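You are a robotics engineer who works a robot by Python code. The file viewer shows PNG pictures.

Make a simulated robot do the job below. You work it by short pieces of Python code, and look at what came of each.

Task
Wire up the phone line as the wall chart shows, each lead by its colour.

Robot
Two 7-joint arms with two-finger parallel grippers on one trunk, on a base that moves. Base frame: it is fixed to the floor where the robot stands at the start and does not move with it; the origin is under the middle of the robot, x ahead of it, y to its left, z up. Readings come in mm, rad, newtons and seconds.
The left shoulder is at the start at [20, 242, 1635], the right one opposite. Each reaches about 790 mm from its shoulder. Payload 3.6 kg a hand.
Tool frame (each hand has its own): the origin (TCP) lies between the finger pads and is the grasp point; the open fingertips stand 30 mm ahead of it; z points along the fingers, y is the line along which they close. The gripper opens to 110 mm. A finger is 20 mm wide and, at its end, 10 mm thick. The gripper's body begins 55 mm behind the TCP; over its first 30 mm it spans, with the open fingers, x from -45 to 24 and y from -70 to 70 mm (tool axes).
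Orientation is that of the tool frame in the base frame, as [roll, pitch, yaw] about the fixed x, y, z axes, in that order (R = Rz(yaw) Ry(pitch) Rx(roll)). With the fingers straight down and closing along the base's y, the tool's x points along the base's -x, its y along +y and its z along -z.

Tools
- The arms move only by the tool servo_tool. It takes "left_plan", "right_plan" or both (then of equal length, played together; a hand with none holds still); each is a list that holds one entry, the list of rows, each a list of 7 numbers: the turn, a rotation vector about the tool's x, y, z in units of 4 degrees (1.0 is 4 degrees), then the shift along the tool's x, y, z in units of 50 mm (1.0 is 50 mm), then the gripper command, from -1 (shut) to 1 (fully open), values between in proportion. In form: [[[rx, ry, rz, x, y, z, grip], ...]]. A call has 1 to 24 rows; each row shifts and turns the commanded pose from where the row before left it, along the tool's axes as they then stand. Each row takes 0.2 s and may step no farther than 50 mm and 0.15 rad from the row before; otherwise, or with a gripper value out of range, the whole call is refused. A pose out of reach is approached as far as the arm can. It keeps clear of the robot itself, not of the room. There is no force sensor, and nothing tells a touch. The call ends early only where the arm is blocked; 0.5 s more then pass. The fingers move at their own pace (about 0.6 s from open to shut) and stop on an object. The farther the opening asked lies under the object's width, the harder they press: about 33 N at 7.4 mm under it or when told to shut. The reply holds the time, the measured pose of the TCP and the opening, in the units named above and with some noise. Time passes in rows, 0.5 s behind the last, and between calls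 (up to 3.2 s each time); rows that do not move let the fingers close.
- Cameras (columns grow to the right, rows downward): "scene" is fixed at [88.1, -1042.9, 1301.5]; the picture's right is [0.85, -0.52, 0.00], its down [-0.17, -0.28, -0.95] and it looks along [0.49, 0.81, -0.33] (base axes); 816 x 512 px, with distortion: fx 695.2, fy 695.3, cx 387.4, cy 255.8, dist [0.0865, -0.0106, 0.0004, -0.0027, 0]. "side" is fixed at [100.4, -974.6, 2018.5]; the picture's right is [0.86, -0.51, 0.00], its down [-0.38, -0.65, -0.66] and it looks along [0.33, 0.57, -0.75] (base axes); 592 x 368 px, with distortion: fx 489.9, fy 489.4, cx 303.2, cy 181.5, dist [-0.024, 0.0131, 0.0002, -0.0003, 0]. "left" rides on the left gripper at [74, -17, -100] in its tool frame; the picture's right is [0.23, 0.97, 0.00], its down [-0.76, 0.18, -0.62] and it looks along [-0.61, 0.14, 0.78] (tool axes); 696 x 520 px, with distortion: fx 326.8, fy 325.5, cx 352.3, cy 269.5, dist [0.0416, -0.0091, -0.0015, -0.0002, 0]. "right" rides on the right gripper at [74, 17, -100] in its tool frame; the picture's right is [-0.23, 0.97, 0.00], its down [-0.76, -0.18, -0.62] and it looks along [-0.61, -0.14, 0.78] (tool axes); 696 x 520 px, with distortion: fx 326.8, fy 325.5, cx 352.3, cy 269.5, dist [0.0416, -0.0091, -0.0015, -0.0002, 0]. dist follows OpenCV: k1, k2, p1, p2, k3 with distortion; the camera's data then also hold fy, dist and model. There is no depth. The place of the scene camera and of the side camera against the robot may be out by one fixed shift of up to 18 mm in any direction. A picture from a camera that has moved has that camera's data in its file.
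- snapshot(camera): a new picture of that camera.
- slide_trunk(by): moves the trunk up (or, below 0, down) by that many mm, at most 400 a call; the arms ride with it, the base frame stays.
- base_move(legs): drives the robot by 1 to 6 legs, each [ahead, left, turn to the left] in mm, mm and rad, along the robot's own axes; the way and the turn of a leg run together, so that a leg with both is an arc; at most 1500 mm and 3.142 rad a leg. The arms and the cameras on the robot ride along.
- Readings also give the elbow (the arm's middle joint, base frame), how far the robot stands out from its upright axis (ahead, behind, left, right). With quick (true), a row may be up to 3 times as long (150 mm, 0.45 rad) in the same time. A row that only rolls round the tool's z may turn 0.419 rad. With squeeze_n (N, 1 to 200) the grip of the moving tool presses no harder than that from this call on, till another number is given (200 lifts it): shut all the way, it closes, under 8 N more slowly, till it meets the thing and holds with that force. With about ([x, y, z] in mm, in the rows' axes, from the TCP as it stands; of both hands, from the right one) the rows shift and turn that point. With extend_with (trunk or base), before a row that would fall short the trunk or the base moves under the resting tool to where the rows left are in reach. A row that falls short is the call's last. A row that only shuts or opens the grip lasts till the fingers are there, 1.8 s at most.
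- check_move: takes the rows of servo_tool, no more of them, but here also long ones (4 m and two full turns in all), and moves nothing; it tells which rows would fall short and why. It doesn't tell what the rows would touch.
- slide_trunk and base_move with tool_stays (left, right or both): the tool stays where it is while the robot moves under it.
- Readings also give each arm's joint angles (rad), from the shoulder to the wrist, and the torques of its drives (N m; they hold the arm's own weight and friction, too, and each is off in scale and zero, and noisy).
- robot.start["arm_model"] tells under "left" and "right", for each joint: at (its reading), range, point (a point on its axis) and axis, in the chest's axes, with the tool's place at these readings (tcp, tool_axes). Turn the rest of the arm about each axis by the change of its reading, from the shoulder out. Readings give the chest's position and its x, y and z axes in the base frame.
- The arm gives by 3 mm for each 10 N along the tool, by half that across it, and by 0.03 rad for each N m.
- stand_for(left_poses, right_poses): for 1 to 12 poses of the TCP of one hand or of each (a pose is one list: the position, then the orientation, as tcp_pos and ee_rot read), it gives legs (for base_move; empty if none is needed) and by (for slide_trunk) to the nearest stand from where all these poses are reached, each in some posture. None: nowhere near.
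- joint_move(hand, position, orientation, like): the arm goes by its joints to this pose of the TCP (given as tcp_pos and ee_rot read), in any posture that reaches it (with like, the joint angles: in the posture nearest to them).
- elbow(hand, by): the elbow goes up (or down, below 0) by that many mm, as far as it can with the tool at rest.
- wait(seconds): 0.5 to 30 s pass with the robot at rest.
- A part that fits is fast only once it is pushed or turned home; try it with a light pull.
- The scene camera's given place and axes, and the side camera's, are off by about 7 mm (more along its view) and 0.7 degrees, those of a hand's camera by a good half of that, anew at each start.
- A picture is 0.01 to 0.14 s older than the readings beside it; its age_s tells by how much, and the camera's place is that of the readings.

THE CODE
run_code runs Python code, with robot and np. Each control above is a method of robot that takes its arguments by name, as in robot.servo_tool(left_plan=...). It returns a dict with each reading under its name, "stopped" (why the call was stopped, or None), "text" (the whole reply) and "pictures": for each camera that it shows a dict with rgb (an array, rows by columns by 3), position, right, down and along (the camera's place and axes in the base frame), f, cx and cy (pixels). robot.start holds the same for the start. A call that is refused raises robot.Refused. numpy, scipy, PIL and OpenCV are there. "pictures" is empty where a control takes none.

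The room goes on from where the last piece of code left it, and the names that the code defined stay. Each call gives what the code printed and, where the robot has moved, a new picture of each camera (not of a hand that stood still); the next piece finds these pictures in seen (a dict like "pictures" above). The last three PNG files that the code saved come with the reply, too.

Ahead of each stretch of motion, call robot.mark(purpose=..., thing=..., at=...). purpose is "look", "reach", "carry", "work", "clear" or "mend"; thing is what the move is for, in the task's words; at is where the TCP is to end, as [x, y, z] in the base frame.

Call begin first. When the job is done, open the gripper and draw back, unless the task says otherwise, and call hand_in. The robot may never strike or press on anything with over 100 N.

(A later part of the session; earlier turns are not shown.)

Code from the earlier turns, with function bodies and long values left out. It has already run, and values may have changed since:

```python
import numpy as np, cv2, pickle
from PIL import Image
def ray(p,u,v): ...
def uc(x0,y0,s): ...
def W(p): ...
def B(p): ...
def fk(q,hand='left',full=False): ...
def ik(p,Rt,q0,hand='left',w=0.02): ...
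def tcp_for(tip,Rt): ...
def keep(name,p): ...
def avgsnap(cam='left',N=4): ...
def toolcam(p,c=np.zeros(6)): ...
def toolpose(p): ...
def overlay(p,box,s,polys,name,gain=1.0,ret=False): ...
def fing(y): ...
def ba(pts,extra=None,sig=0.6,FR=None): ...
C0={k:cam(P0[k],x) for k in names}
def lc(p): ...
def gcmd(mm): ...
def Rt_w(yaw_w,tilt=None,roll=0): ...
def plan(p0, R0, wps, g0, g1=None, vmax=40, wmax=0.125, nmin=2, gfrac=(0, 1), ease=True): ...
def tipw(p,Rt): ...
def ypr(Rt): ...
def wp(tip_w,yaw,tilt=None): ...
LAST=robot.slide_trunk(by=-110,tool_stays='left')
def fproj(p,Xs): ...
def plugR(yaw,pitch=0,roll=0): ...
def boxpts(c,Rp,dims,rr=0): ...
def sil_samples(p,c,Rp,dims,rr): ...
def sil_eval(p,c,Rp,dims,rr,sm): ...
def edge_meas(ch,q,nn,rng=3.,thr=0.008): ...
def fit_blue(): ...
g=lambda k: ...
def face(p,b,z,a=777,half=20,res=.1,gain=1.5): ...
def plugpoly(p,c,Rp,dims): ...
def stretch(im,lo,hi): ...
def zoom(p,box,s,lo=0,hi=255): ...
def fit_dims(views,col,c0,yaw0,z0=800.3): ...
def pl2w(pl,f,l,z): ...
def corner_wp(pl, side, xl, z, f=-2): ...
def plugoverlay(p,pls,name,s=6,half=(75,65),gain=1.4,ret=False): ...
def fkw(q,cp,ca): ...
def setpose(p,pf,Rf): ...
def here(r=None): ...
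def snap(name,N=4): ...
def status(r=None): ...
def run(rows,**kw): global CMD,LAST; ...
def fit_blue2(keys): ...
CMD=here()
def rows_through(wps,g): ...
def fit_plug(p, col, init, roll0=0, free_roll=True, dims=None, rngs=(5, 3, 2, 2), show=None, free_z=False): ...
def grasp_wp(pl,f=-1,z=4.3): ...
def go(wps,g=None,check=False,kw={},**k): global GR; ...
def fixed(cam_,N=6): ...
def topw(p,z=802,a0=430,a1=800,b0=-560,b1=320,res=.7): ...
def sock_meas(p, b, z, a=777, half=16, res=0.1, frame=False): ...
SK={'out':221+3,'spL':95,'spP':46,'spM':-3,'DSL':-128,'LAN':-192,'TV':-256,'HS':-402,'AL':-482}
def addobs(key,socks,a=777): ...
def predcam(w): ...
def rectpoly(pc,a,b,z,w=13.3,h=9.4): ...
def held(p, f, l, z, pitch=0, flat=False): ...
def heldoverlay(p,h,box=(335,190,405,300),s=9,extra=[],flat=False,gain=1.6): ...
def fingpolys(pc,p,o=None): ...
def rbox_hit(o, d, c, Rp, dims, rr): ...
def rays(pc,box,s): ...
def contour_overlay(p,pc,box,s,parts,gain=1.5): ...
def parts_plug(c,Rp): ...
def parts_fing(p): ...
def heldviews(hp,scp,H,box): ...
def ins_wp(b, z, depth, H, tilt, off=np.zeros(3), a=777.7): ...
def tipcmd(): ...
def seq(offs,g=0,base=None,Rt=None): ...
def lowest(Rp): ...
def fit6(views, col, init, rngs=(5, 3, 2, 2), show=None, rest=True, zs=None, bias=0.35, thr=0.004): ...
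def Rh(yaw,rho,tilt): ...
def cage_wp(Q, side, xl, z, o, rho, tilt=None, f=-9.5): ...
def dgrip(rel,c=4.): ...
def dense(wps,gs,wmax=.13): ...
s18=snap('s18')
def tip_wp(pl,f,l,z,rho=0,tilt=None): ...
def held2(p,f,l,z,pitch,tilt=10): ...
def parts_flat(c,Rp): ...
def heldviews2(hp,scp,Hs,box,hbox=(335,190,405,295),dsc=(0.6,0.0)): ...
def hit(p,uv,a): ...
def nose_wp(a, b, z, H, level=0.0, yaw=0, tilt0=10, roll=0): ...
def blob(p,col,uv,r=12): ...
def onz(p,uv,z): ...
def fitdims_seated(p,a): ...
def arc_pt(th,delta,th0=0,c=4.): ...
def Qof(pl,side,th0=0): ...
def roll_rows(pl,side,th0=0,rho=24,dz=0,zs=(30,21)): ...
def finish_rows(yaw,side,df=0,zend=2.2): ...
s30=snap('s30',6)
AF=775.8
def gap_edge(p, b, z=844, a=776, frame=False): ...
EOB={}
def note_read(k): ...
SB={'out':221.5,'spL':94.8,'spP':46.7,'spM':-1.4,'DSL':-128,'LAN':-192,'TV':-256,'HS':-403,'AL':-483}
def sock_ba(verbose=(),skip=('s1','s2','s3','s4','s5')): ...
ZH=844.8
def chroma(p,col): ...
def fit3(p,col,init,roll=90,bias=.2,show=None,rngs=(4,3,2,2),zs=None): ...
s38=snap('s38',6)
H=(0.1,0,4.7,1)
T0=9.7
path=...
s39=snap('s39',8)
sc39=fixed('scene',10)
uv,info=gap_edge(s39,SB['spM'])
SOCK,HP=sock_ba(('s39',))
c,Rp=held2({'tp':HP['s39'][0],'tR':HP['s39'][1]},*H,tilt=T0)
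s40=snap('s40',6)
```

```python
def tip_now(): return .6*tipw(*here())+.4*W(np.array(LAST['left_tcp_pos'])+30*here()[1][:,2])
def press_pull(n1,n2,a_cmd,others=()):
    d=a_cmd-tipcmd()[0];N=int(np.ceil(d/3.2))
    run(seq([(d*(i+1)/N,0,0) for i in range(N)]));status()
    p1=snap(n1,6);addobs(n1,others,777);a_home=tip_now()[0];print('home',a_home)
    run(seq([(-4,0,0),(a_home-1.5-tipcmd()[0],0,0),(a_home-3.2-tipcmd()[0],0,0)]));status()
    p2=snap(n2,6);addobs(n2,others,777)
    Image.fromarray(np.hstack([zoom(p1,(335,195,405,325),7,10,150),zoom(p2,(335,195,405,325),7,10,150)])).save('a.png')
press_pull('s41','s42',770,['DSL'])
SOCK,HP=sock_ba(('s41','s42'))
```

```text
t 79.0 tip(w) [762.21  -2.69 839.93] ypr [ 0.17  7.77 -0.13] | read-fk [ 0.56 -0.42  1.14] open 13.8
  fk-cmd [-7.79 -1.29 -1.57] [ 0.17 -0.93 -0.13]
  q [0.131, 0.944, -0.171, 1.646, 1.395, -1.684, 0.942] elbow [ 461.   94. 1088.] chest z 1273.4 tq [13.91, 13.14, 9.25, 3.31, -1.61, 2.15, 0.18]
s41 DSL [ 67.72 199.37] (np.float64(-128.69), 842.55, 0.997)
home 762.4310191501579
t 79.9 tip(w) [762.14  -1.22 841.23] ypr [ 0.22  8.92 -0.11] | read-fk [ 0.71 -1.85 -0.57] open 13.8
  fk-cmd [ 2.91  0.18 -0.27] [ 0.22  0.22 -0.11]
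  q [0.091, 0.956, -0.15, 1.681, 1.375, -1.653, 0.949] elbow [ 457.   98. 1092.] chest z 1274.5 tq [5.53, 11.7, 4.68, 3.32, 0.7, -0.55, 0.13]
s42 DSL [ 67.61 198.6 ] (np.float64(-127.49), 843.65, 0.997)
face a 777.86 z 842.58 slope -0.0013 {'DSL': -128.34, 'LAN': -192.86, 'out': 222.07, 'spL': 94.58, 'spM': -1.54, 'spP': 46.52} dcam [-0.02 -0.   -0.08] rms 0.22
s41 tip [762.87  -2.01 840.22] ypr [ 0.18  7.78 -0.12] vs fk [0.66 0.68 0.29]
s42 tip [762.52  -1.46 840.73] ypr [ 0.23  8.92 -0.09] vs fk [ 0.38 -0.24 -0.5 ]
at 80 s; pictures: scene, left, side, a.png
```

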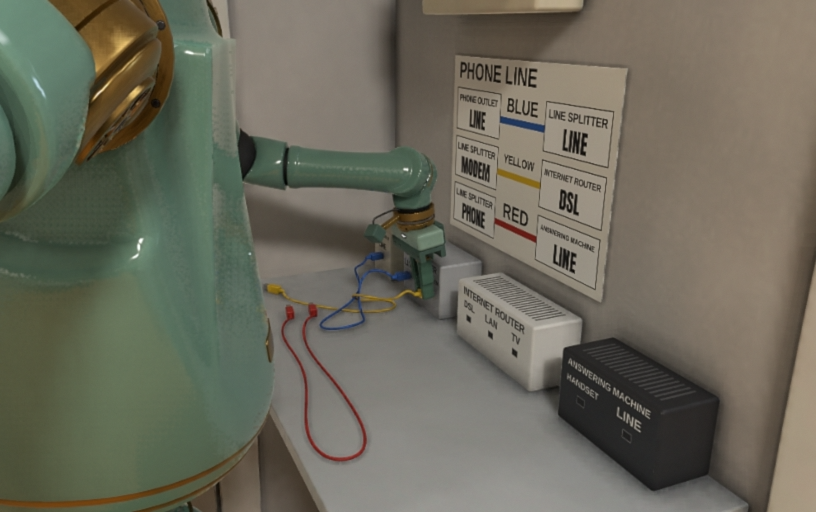

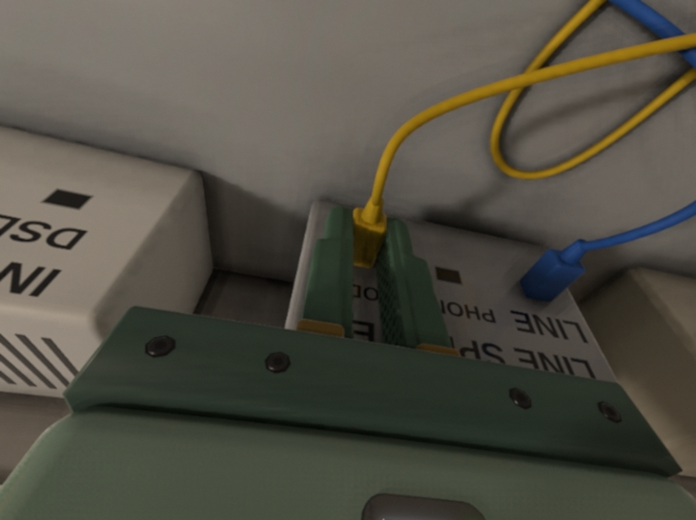

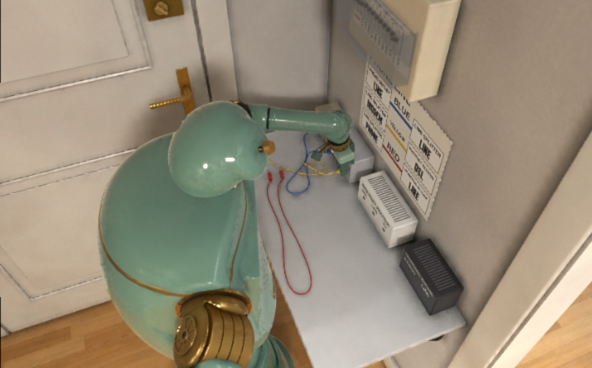

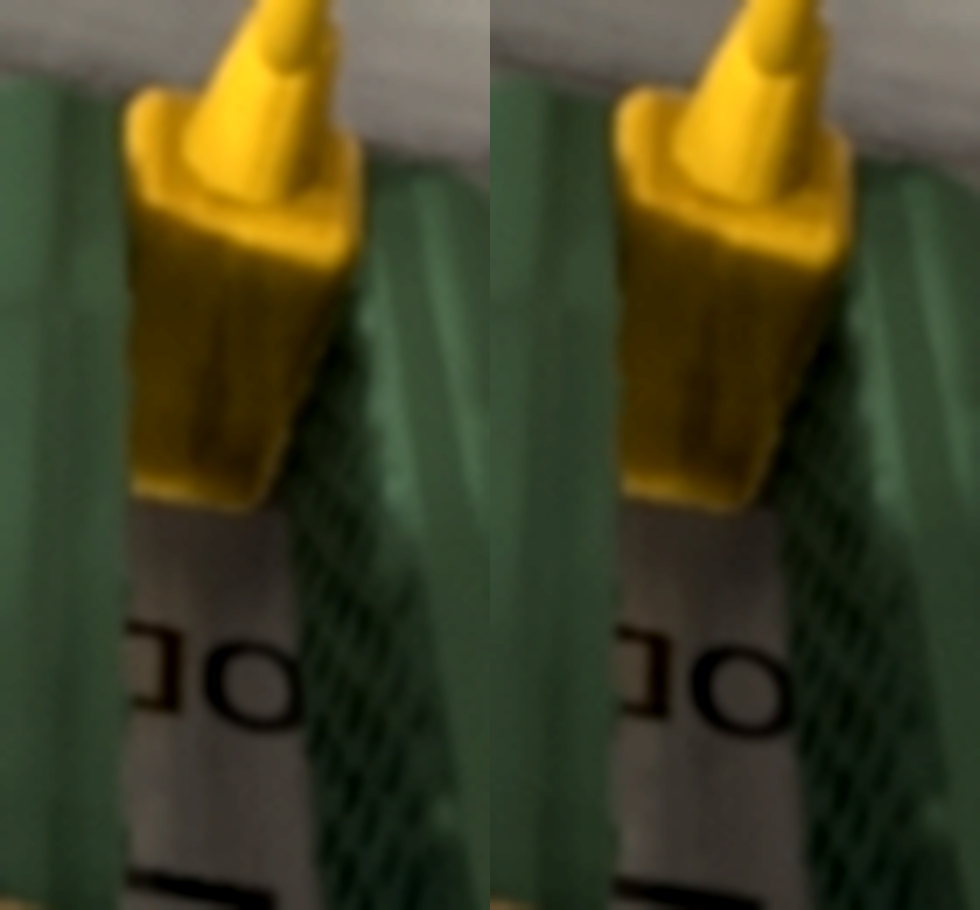

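```python
def release_rows(op=28):
    t=tipcmd();n_=tip_now();w=(B([n_[0]+.3,.5*(t[1]+n_[1]),.5*(t[2]+n_[2])])-30*CMD[1][:,2],CMD[1]);return rows_through([w,w],[0,op])
y1=[551,216.8,122];side=1;Q=Qof(y1,side)
pre=cage_wp(Q,side,-2.8,43,18,24)
path=[wp([754,0,880],0,10),(B([680,80,912]),Rh(40,6,10)),(B([590,180,895]),Rh(100,18,10)),pre]
rows=plan(CMD[0],CMD[1],path,28,18);ck=robot.check_move(left_plan=[rows[:24]])['text'];print(len(rows),ck)
if 'every row' in ck:
    robot.mark(purpose="clear",thing="yellow plug in the line splitter",at=[float(a) for a in path[0][0]])
    run(release_rows());GR=28
    robot.mark(purpose="reach",thing="yellow lead's second plug",at=[float(a) for a in cage_wp(Q,side,-2.8,15,18,24)[0]])
    go(path,18,gfrac=(.3,.7))
    s43=snap('s43',6)
    y1f=fit3(s43,'y',y1,show='a.png',bias=-.5)
```

```text
20 every row is in reach
t 85.0 tip(w) [555.64 220.27 838.22] ypr [117.94   8.72  24.82] | read-fk [-1.48  0.52  1.26] open 18.7
  fk-cmd [-0.78 -0.04 -2.36] [ 0.05 -0.4   0.49]
  q [-0.464, 1.194, 0.211, 1.196, 1.988, -1.927, 2.508] elbow [ 404.  154. 1165.] chest z 1274.3 tq [2.05, 15.68, 5.64, 0.62, -0.04, -0.17, 0.18]
[550.28 216.04 124.34] res 0.45 49
at 85 s; pictures: scene, left, side, a.png
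```

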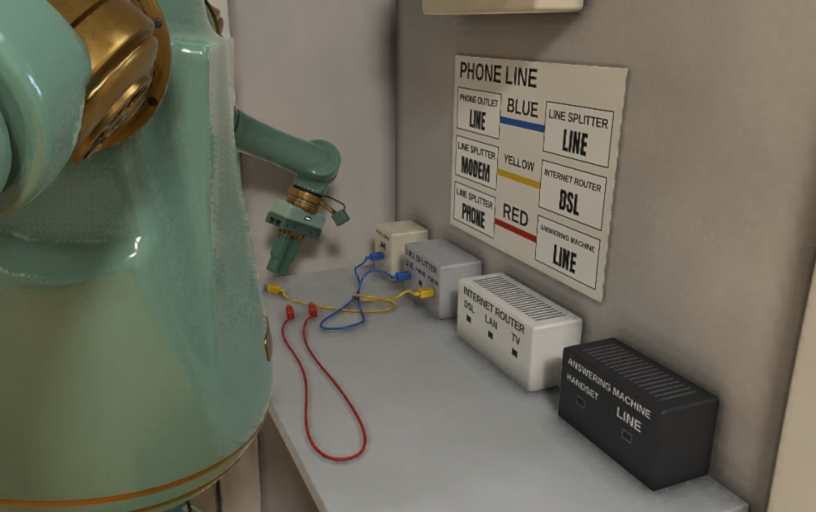

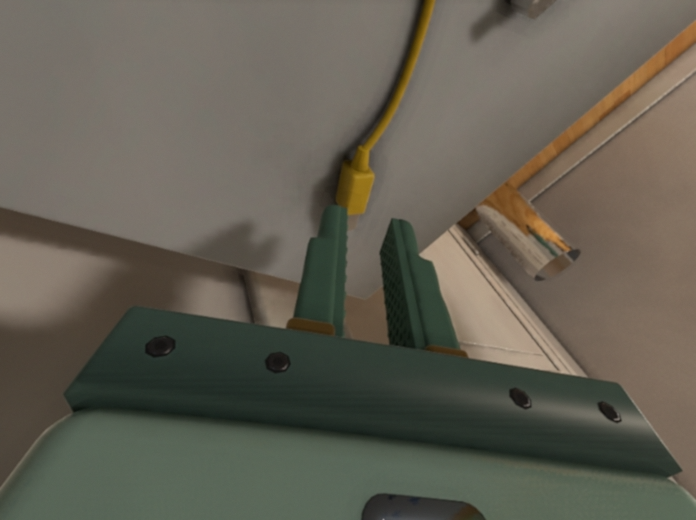

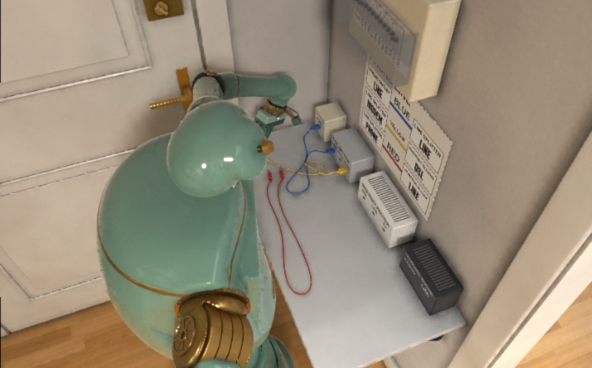

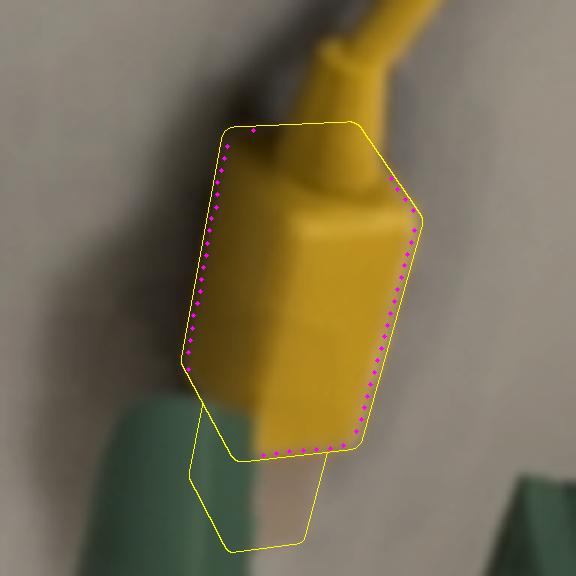

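```python
y1=[551.1,216.2,123.3];side=1
robot.mark(purpose="work",thing="yellow lead's second plug: roll it flat",at=[float(a) for a in cage_wp(Qof(y1,side),side,15,2,15,0)[0]])
run(roll_rows(y1,side,dz=.3),squeeze_n=4);GR=0;status()
s44=snap('s44',6)
Image.fromarray(np.hstack([zoom(s44,(320,170,420,290),6,10,200),zoom(s18,(320,170,420,290),6,10,200)])).save('b.png')
```

```text
t 88.2 tip(w) [544.29 213.   808.9 ] ypr [119.28   9.08  23.74] | read-fk [ 2.46 -0.39  0.68] open 15.9
  fk-cmd [-2.73 -0.64 -0.14] [-0.08 -0.11  0.43]
  q [-0.426, 1.138, 0.152, 1.182, 1.901, -1.843, 2.491] elbow [ 399.  149. 1148.] chest z 1275.4 tq [1.72, 14.34, 4.87, 0.64, 0.05, 0.13, 0.16]
at 88 s; pictures: scene, left, side, b.png
```

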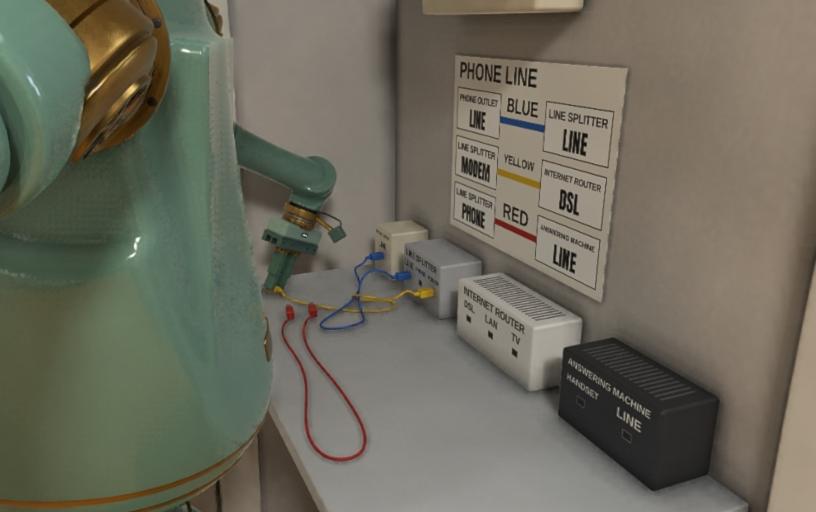

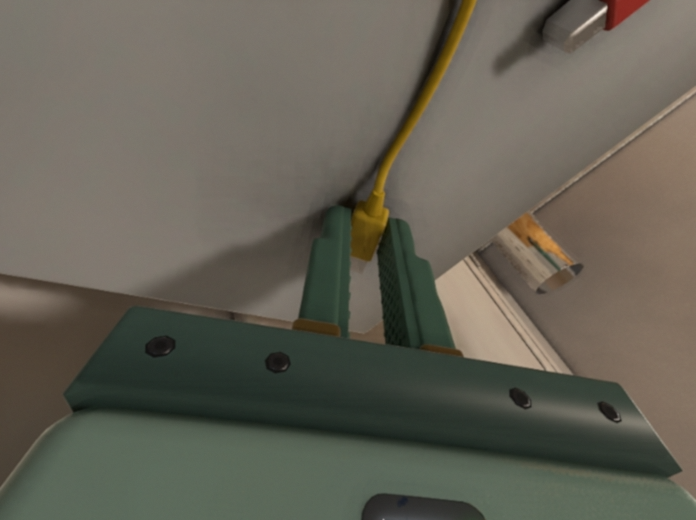

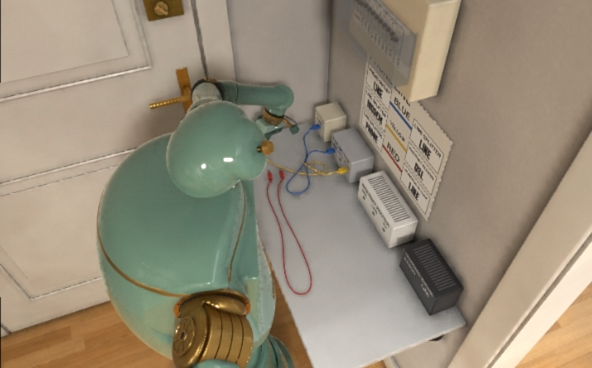

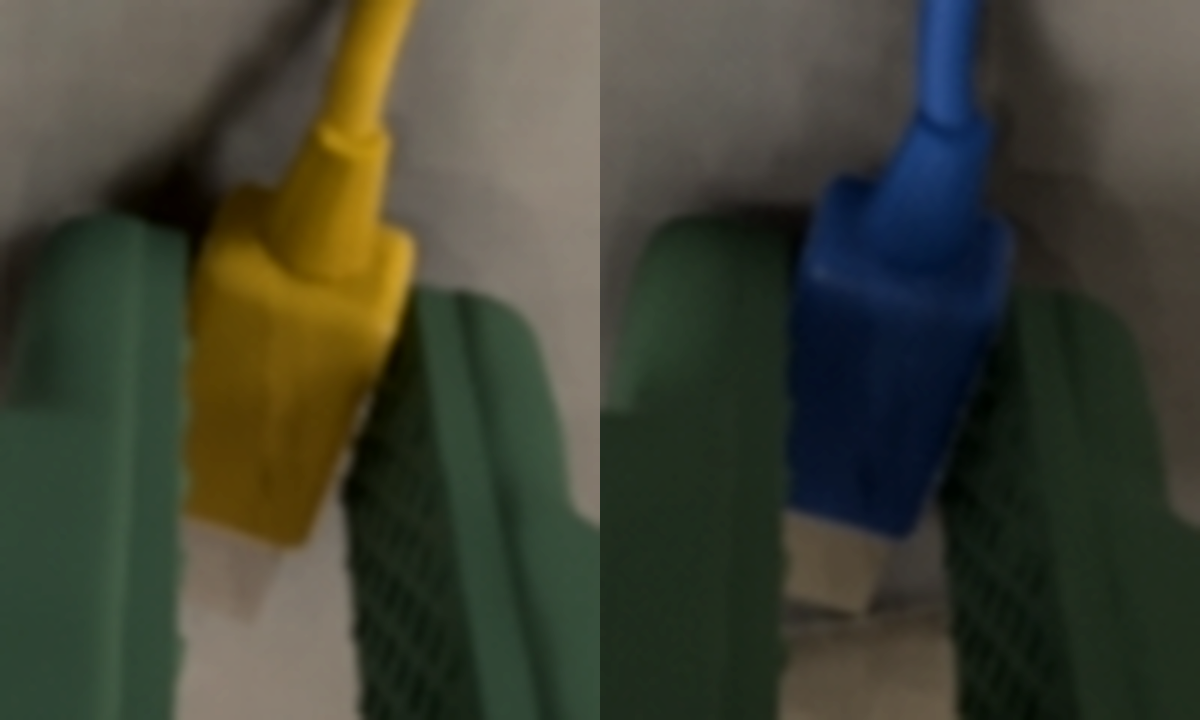

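```python
run(finish_rows(y1[2],side,0,zend=2.3));status()
run(rows_through([CMD],0),squeeze_n=200);status()
s45=snap('s45',6)
Image.fromarray(np.hstack([zoom(s45,(335,185,405,305),7,10,200),zoom(s38,(335,185,405,305),7,10,200),zoom(s30,(335,185,405,305),7,10,200)])).save('b.png')
```

```text
t 89.5 tip(w) [542.93 211.71 802.76] ypr [123.29   9.77   0.13] | read-fk [ 0.18 -0.54 -1.02] open 14.8
  fk-cmd [-0.75  0.27  0.76] [-0.01 -0.23  0.13]
  q [-0.836, 0.922, 0.545, 1.627, 1.405, -1.482, 2.601] elbow [ 307.  143. 1147.] chest z 1276.2 tq [-1.26, 8.56, 5.15, 1.81, 0.07, 0.26, 0.19]
t 90.3 tip(w) [541.94 212.15 802.38] ypr [123.33   9.92   0.03] | read-fk [ 0.87 -0.93 -0.74] open 13.9
  fk-cmd [-1.74  0.71  0.38] [ 0.03 -0.08  0.03]
  q [-0.838, 0.92, 0.545, 1.628, 1.4, -1.48, 2.602] elbow [ 306.  143. 1147.] chest z 1276.2 tq [-0.49, 9.01, 4.77, 1.47, 0.2, 0.13, 0.2]
at 90 s; pictures: scene, left, side, b.png
```

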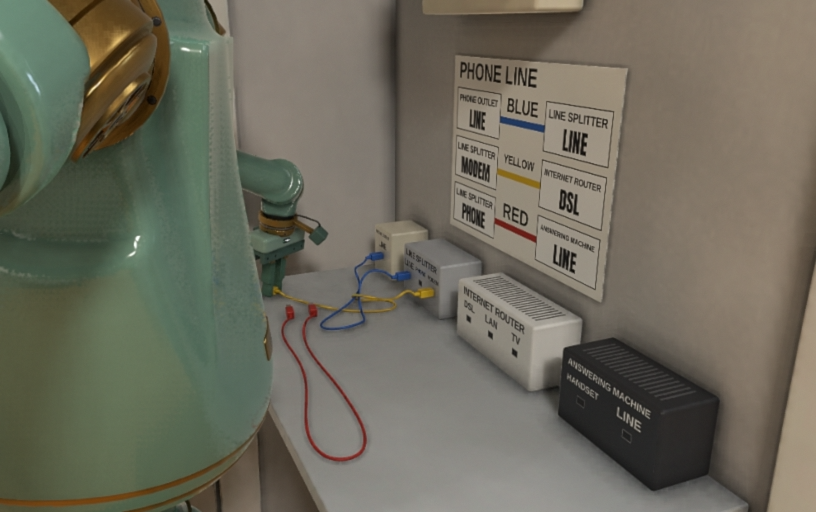

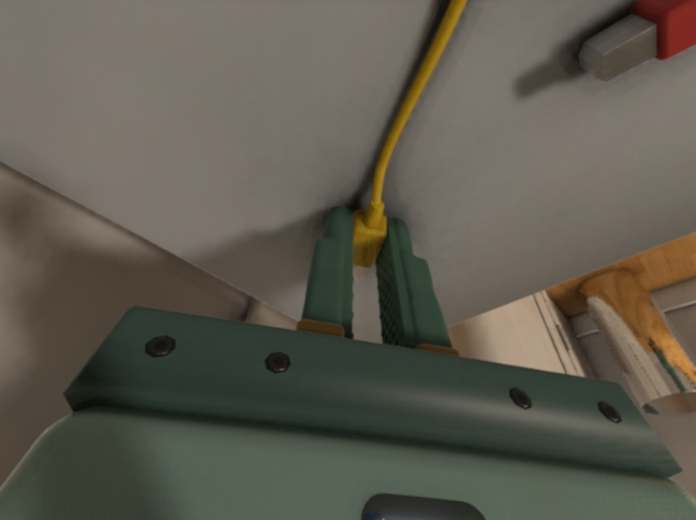

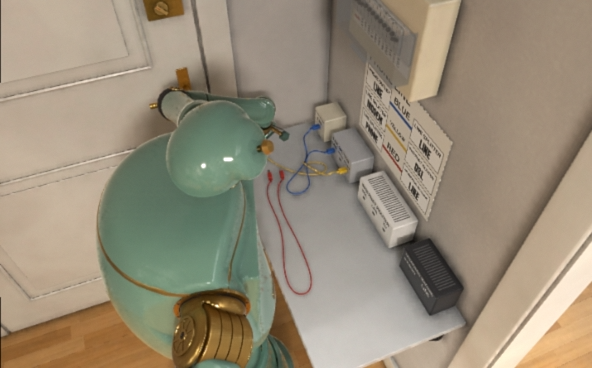

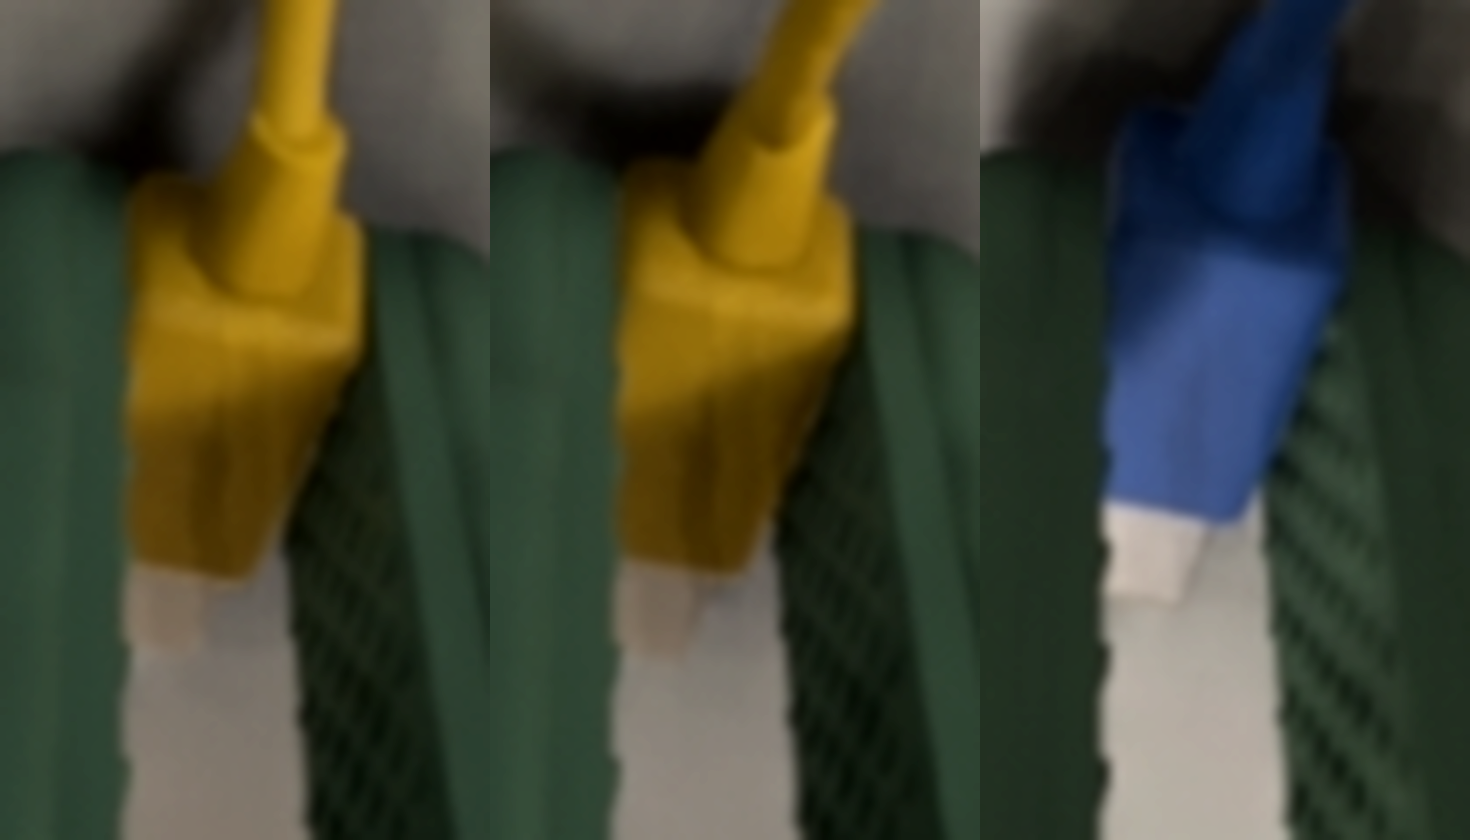

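```python
ZH=845.0;AF=775.8
H=(0.6,0,4.9,-4);T0=9.9
robot.mark(purpose="carry",thing="yellow lead's second plug to the internet router DSL",at=[float(a) for a in nose_wp(AF+12,-128.3,ZH,H,tilt0=T0)[0]])
path=[wp([543,211,840],121),wp([565,185,935],92),wp([640,55,960],45),wp([708,-90,900],6,13),nose_wp(AF-12,-130.3,ZH,H,tilt0=T0)]
rows=plan(CMD[0],CMD[1],path,0);ck=robot.check_move(left_plan=[rows[:24]])['text'];print(len(rows),ck)
if 'every row' in ck:
    go(path)
    s46=snap('s46',8);sc46=fixed('scene',10)
    Image.fromarray(np.hstack([zoom(s46,(335,195,405,315),7,10,150),zoom(sc46,(424,295,484,351),15,20,200)])).save('a.png')
```

```text
20 every row is in reach
t 94.7 tip(w) [ 736.98 -130.97  840.14] ypr [ 0.21 13.65 -0.29] | read-fk [0.43 0.66 0.31] open 13.9
  fk-cmd [-1.56 -0.67  0.07] [ 0.21 -0.25 -0.29]
  q [0.195, 0.81, -0.408, 1.92, 1.166, -1.766, 1.346] elbow [ 469.   58. 1054.] chest z 1275.9 tq [7.46, 8.18, 5.41, 4.57, -0.1, 0.28, 0.2]
at 95 s; pictures: scene, left, side, a.png
```

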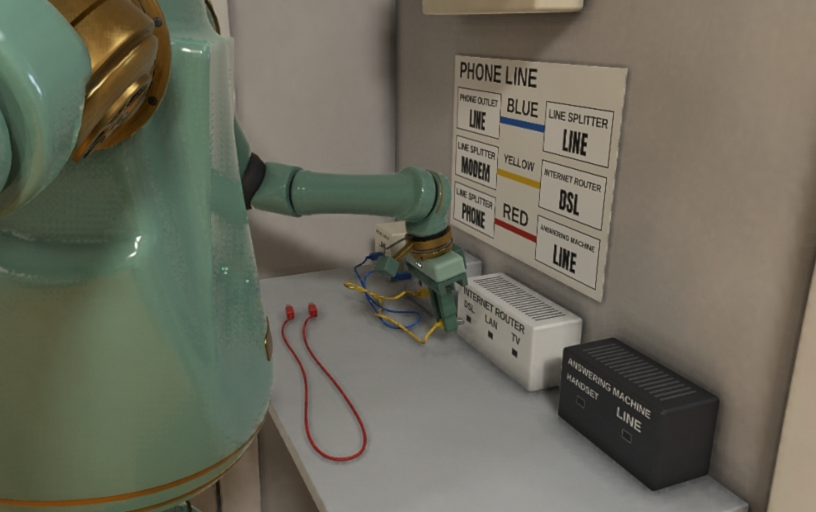

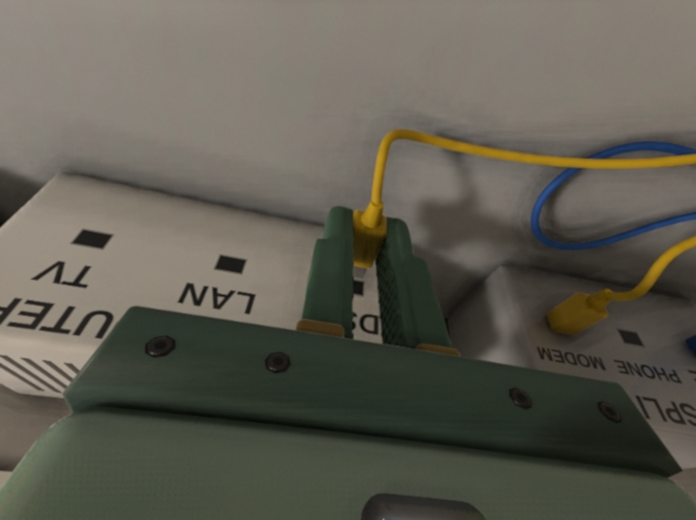

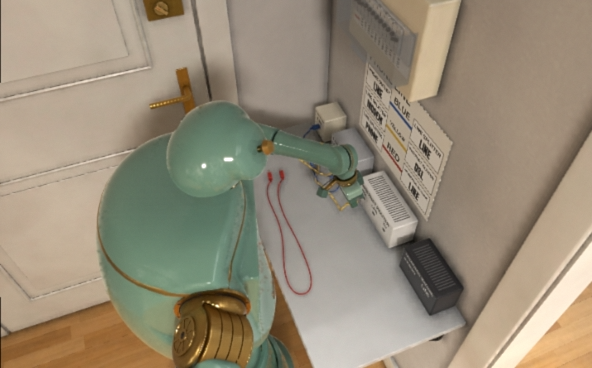

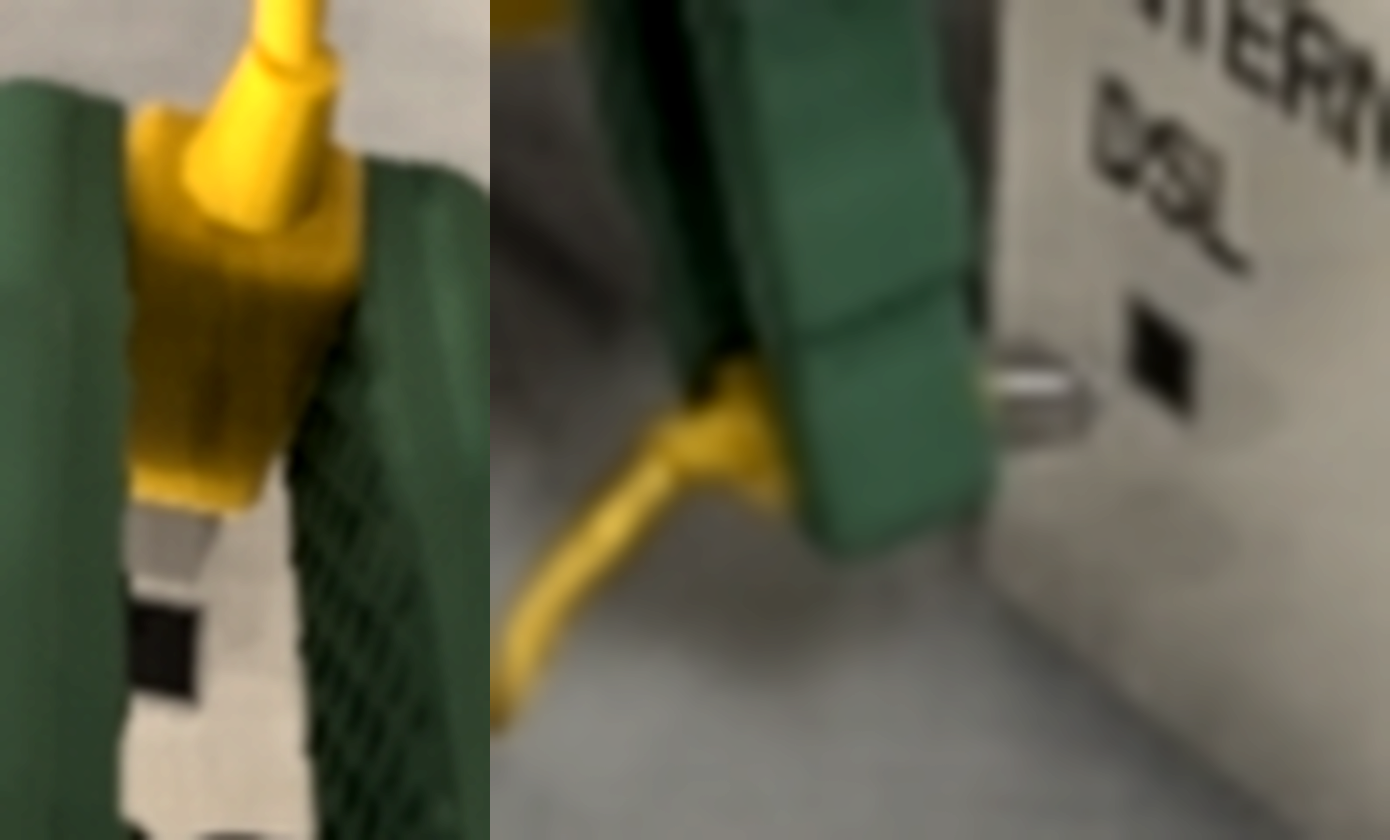

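```python
SB.update({k:v[1] for k,v in SOCK.items()});SK.update(SB)
uv,info=gap_edge(s46,SB['DSL']);print(uv,info);EOB[('s46','DSL')]=uv
addobs('s46',['LAN','TV','spP'],777)
SOCK,HP=sock_ba(('s46',))
c,Rp=held2({'tp':HP['s46'][0],'tR':HP['s46'][1]},*H,tilt=T0);print('nose',W(c+Rp@[25,0,0]),'cmd',tipcmd())
def scene_dz(b_now,b_s,origin,pt,sock):
    u=uc(origin[0]-490/15,origin[1],15)
    def hb(uv,b_):
        o,d=ray(C0['scene'],*u(*uv));o=W(o);d=W(d);return o+d*(b_-o[1])/d[1]
    return hb(sock,b_s)-hb(pt,b_now)
print('blue',scene_dz(92.6,94.6,(365,255),(755,368),(1152,293)),scene_dz(92.6,94.6,(365,255),(1085,337),(1152,293)),'needed 1.3')
print('yel1',scene_dz(-3.5,-1.5,(388,270),(748,412),(1157,328)),scene_dz(-3.5,-1.5,(388,270),(1090,365),(1157,328)),'needed 1.9')
bn=tipw(*HP['s46'])[1]
print('now',scene_dz(bn,SOCK['DSL'][1],(424,295),(722,440),(1162,358)),scene_dz(bn,SOCK['DSL'][1],(424,295),(1080,400),(1162,358)))
```

```text
[362.94 288.05] (np.float64(-128.27), 844.33, 0.983)
s46 LAN [230.29 263.84] (np.float64(-192.71), 843.75, 0.997)
s46 TV [ 92.39 238.62] (-256.95, 843.85, 0.997)
s46 spP [630.03 337.21] (np.float64(47.17), 843.45, 0.991)
face a 777.57 z 842.81 slope -0.0017 {'DSL': -128.31, 'LAN': -193.04, 'TV': -257.59, 'out': 221.79, 'spL': 94.52, 'spM': -1.5, 'spP': 46.51} dcam [-0.01 -0.05 -0.07] rms 0.23
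s46 tip [ 737.78 -131.04  839.37] ypr [ 0.14 13.64 -0.25] vs fk [ 0.8  -0.07 -0.76]
nose [ 763.06 -130.98  844.19] cmd [ 738.54 -130.3   840.07]
blue [54.47  2.    0.78] [10.08  2.    3.6 ] needed 1.3
yel1 [53.28  2.    0.86] [9.66 2.   2.3 ] needed 1.9
now [53.64  2.73 -1.57] [11.34  2.73  1.65]
at 95 s; pictures: none, as the robot has not moved
```

```python
robot.mark(purpose="work",thing="yellow plug into the internet router DSL",at=[float(a) for a in nose_wp(AF+12,-128.3,ZH,H,tilt0=T0)[0]])
run(seq([(5,2.6,.5),(9.5,2.7,.5),(12.5,2.7,.5),(15.5,2.7,.5),(18.5,2.7,.5)]));status()
s47=snap('s47',6)
Image.fromarray(np.hstack([zoom(s46,(335,195,405,315),7,10,150),zoom(s47,(335,195,405,315),7,10,150)])).save('a.png')
```

```text
t 96.0 tip(w) [ 753.37 -127.66  840.47] ypr [ 0.13 13.36 -0.34] | read-fk [ 0.69 -0.66 -1.35] open 13.9
  fk-cmd [-3.68 -0.06 -0.1 ] [ 0.13 -0.54 -0.34]
  q [0.244, 0.796, -0.41, 1.854, 1.185, -1.763, 1.3] elbow [ 479.   54. 1055.] chest z 1275.8 tq [10.2, 9.46, 6.72, 3.92, -0.86, 0.04, 0.2]
at 96 s; pictures: scene, left, side, a.png
```

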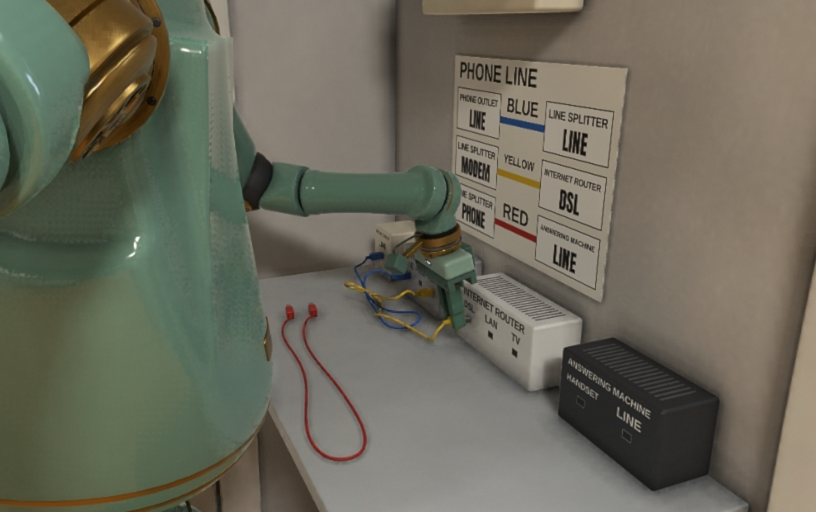

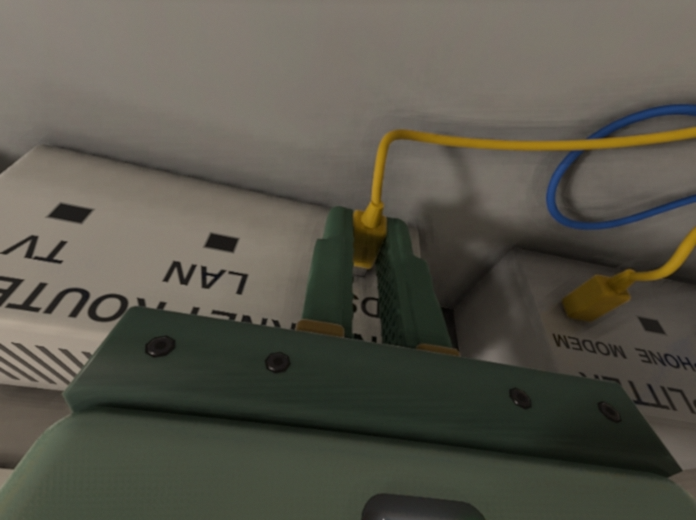

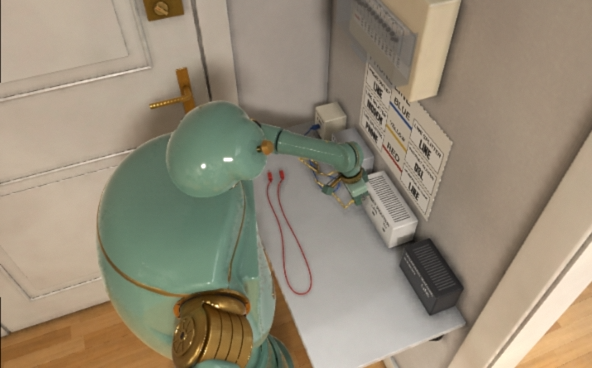

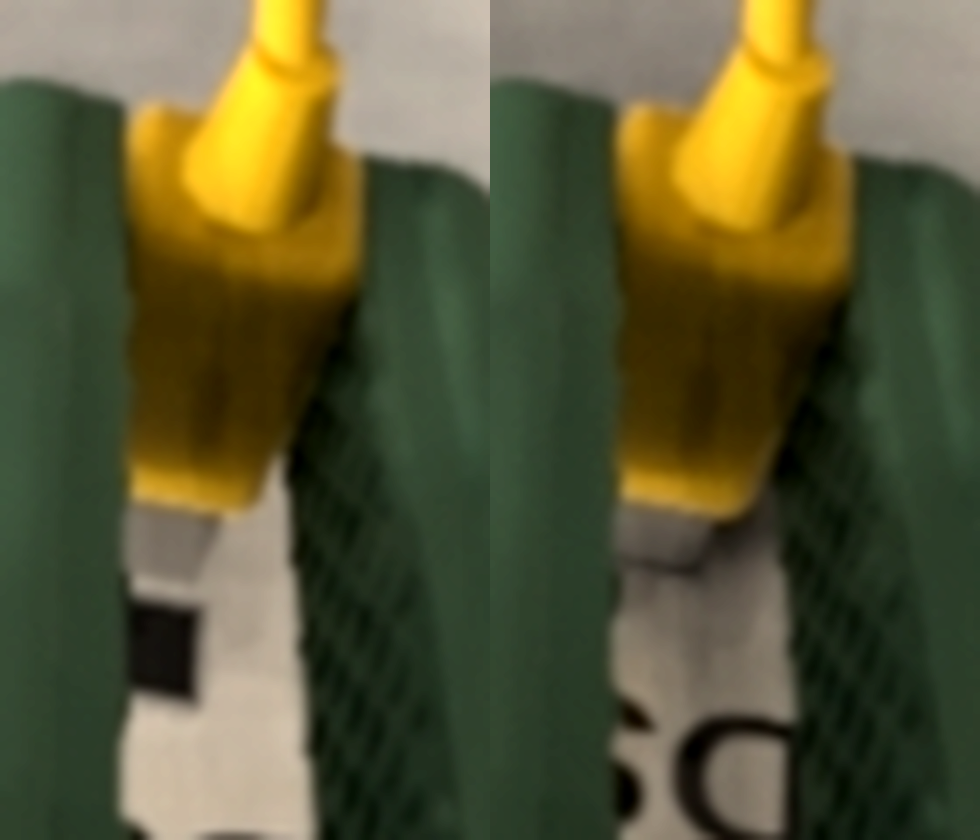

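```python
run(seq([(2,0,0),(4,0,0)]));status()
s48=snap('s48',6)
Image.fromarray(np.hstack([zoom(s47,(335,195,405,315),7,10,150),zoom(s48,(335,195,405,315),7,10,150)])).save('a.png')
```

```text
t 96.7 tip(w) [ 756.59 -128.23  840.49] ypr [ 0.07 13.25 -0.37] | read-fk [ 0.71 -0.5  -0.49] open 13.9
  fk-cmd [-4.45 -0.63 -0.08] [ 0.07 -0.65 -0.37]
  q [0.257, 0.791, -0.414, 1.84, 1.189, -1.765, 1.293] elbow [ 482.   52. 1052.] chest z 1275.8 tq [11.68, 10.36, 7.59, 3.7, -1.15, 0.32, 0.19]
at 97 s; pictures: scene, left, side, a.png
```

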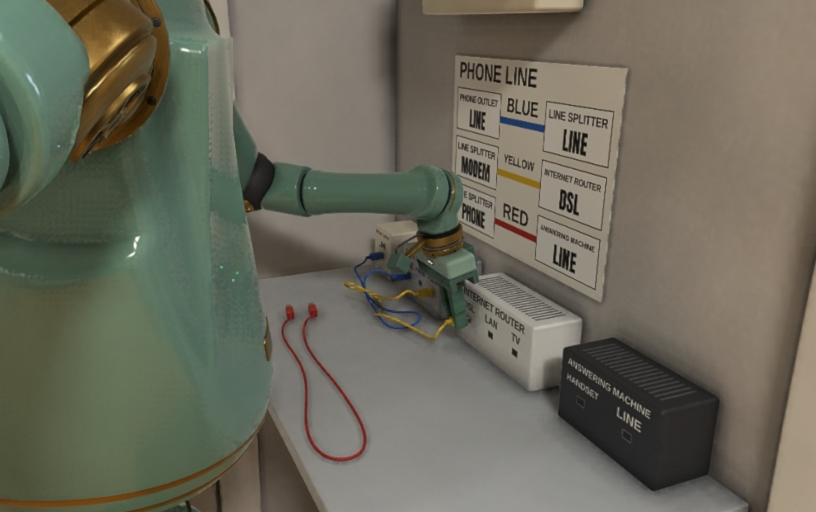

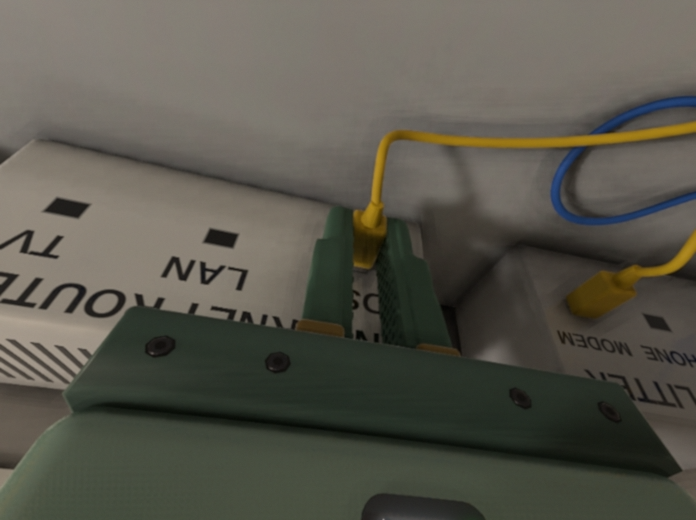

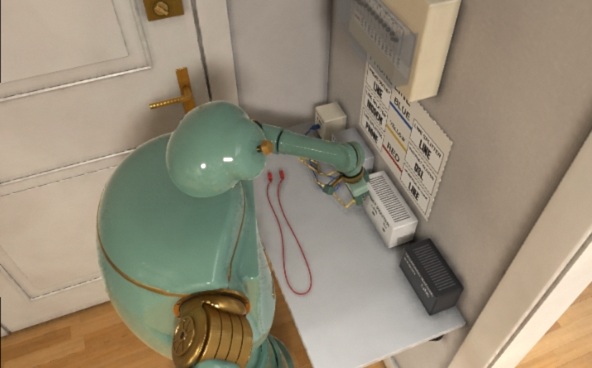

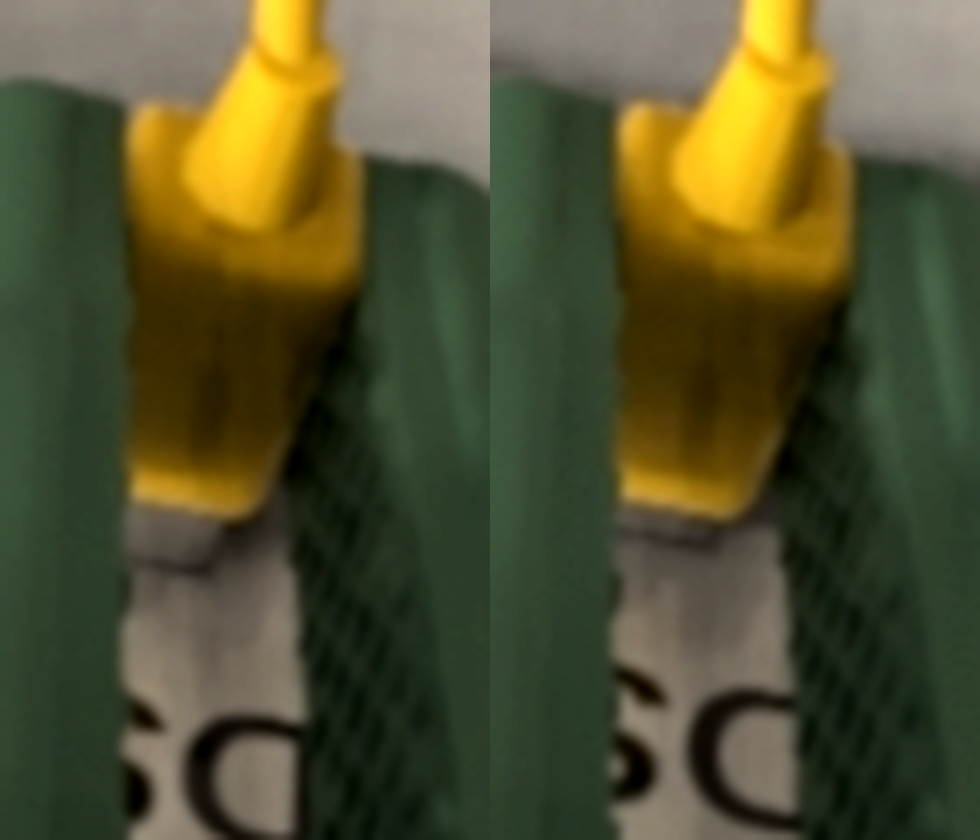

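```python
def press_pull(n1,n2,a_cmd,others=(),db=0,dz=0):
    d=a_cmd-tipcmd()[0];N=int(np.ceil(d/3.2))
    run(seq([(d*(i+1)/N,db,dz) for i in range(N)]));status()
    p1=snap(n1,6);addobs(n1,others,777);a_home=tip_now()[0];print('home',a_home)
    run(seq([(-4,0,0),(a_home-1.5-tipcmd()[0],0,0),(a_home-3.2-tipcmd()[0],0,0)]));status()
    p2=snap(n2,6);addobs(n2,others,777)
    Image.fromarray(np.hstack([zoom(p1,(335,195,405,325),7,10,150),zoom(p2,(335,195,405,325),7,10,150)])).save('a.png')
press_pull('s49','s50',770.5,['LAN','TV'],db=-.7)
SOCK,HP=sock_ba(('s49','s50'))
```

```text
t 97.7 tip(w) [ 761.92 -129.29  838.97] ypr [ 0.1  12.85 -0.21] | read-fk [ 1.63 -0.48  0.28] open 13.9
  fk-cmd [-8.58 -0.99 -1.6 ] [ 0.1  -1.05 -0.21]
  q [0.284, 0.778, -0.421, 1.805, 1.197, -1.773, 1.279] elbow [ 489.   50. 1054.] chest z 1274.9 tq [15.39, 9.49, 9.11, 4.06, -1.97, 1.08, 0.14]
s49 LAN [219.83 229.53] (np.float64(-194.21), 842.25, 0.997)
s49 TV [ 60.56 197.57] (-258.75, 842.15, 0.997)
home 762.569122476844
t 98.4 tip(w) [ 762.19 -128.26  838.94] ypr [ 0.36 14.   -0.23] | read-fk [ 1.44 -1.55 -0.05] open 13.9
  fk-cmd [ 2.82  0.04 -1.63] [ 0.36  0.1  -0.23]
  q [0.258, 0.789, -0.414, 1.836, 1.169, -1.752, 1.292] elbow [ 481.   52. 1055.] chest z 1275.1 tq [5.79, 8.53, 4.13, 5.21, 0.87, -0.29, 0.13]
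s50 LAN [219.71 229.47] (np.float64(-193.01), 842.95, 0.997)
s50 TV [ 60.34 197.19] (-257.15, 842.95, 0.998)
face a 777.8 z 842.57 slope -0.0013 {'DSL': -128.86, 'LAN': -193.76, 'TV': -258.38, 'out': 221.87, 'spL': 94.37, 'spM': -1.79, 'spP': 46.31} dcam [-0.01 -0.06 -0.06] rms 0.21
s49 tip [ 763.02 -128.65  839.24] ypr [ 0.13 12.86 -0.23] vs fk [1.11 0.64 0.26]
s50 tip [ 762.7  -128.61  839.04] ypr [ 0.36 14.   -0.23] vs fk [ 0.51 -0.35  0.1 ]
at 98 s; pictures: scene, left, side, a.png
```

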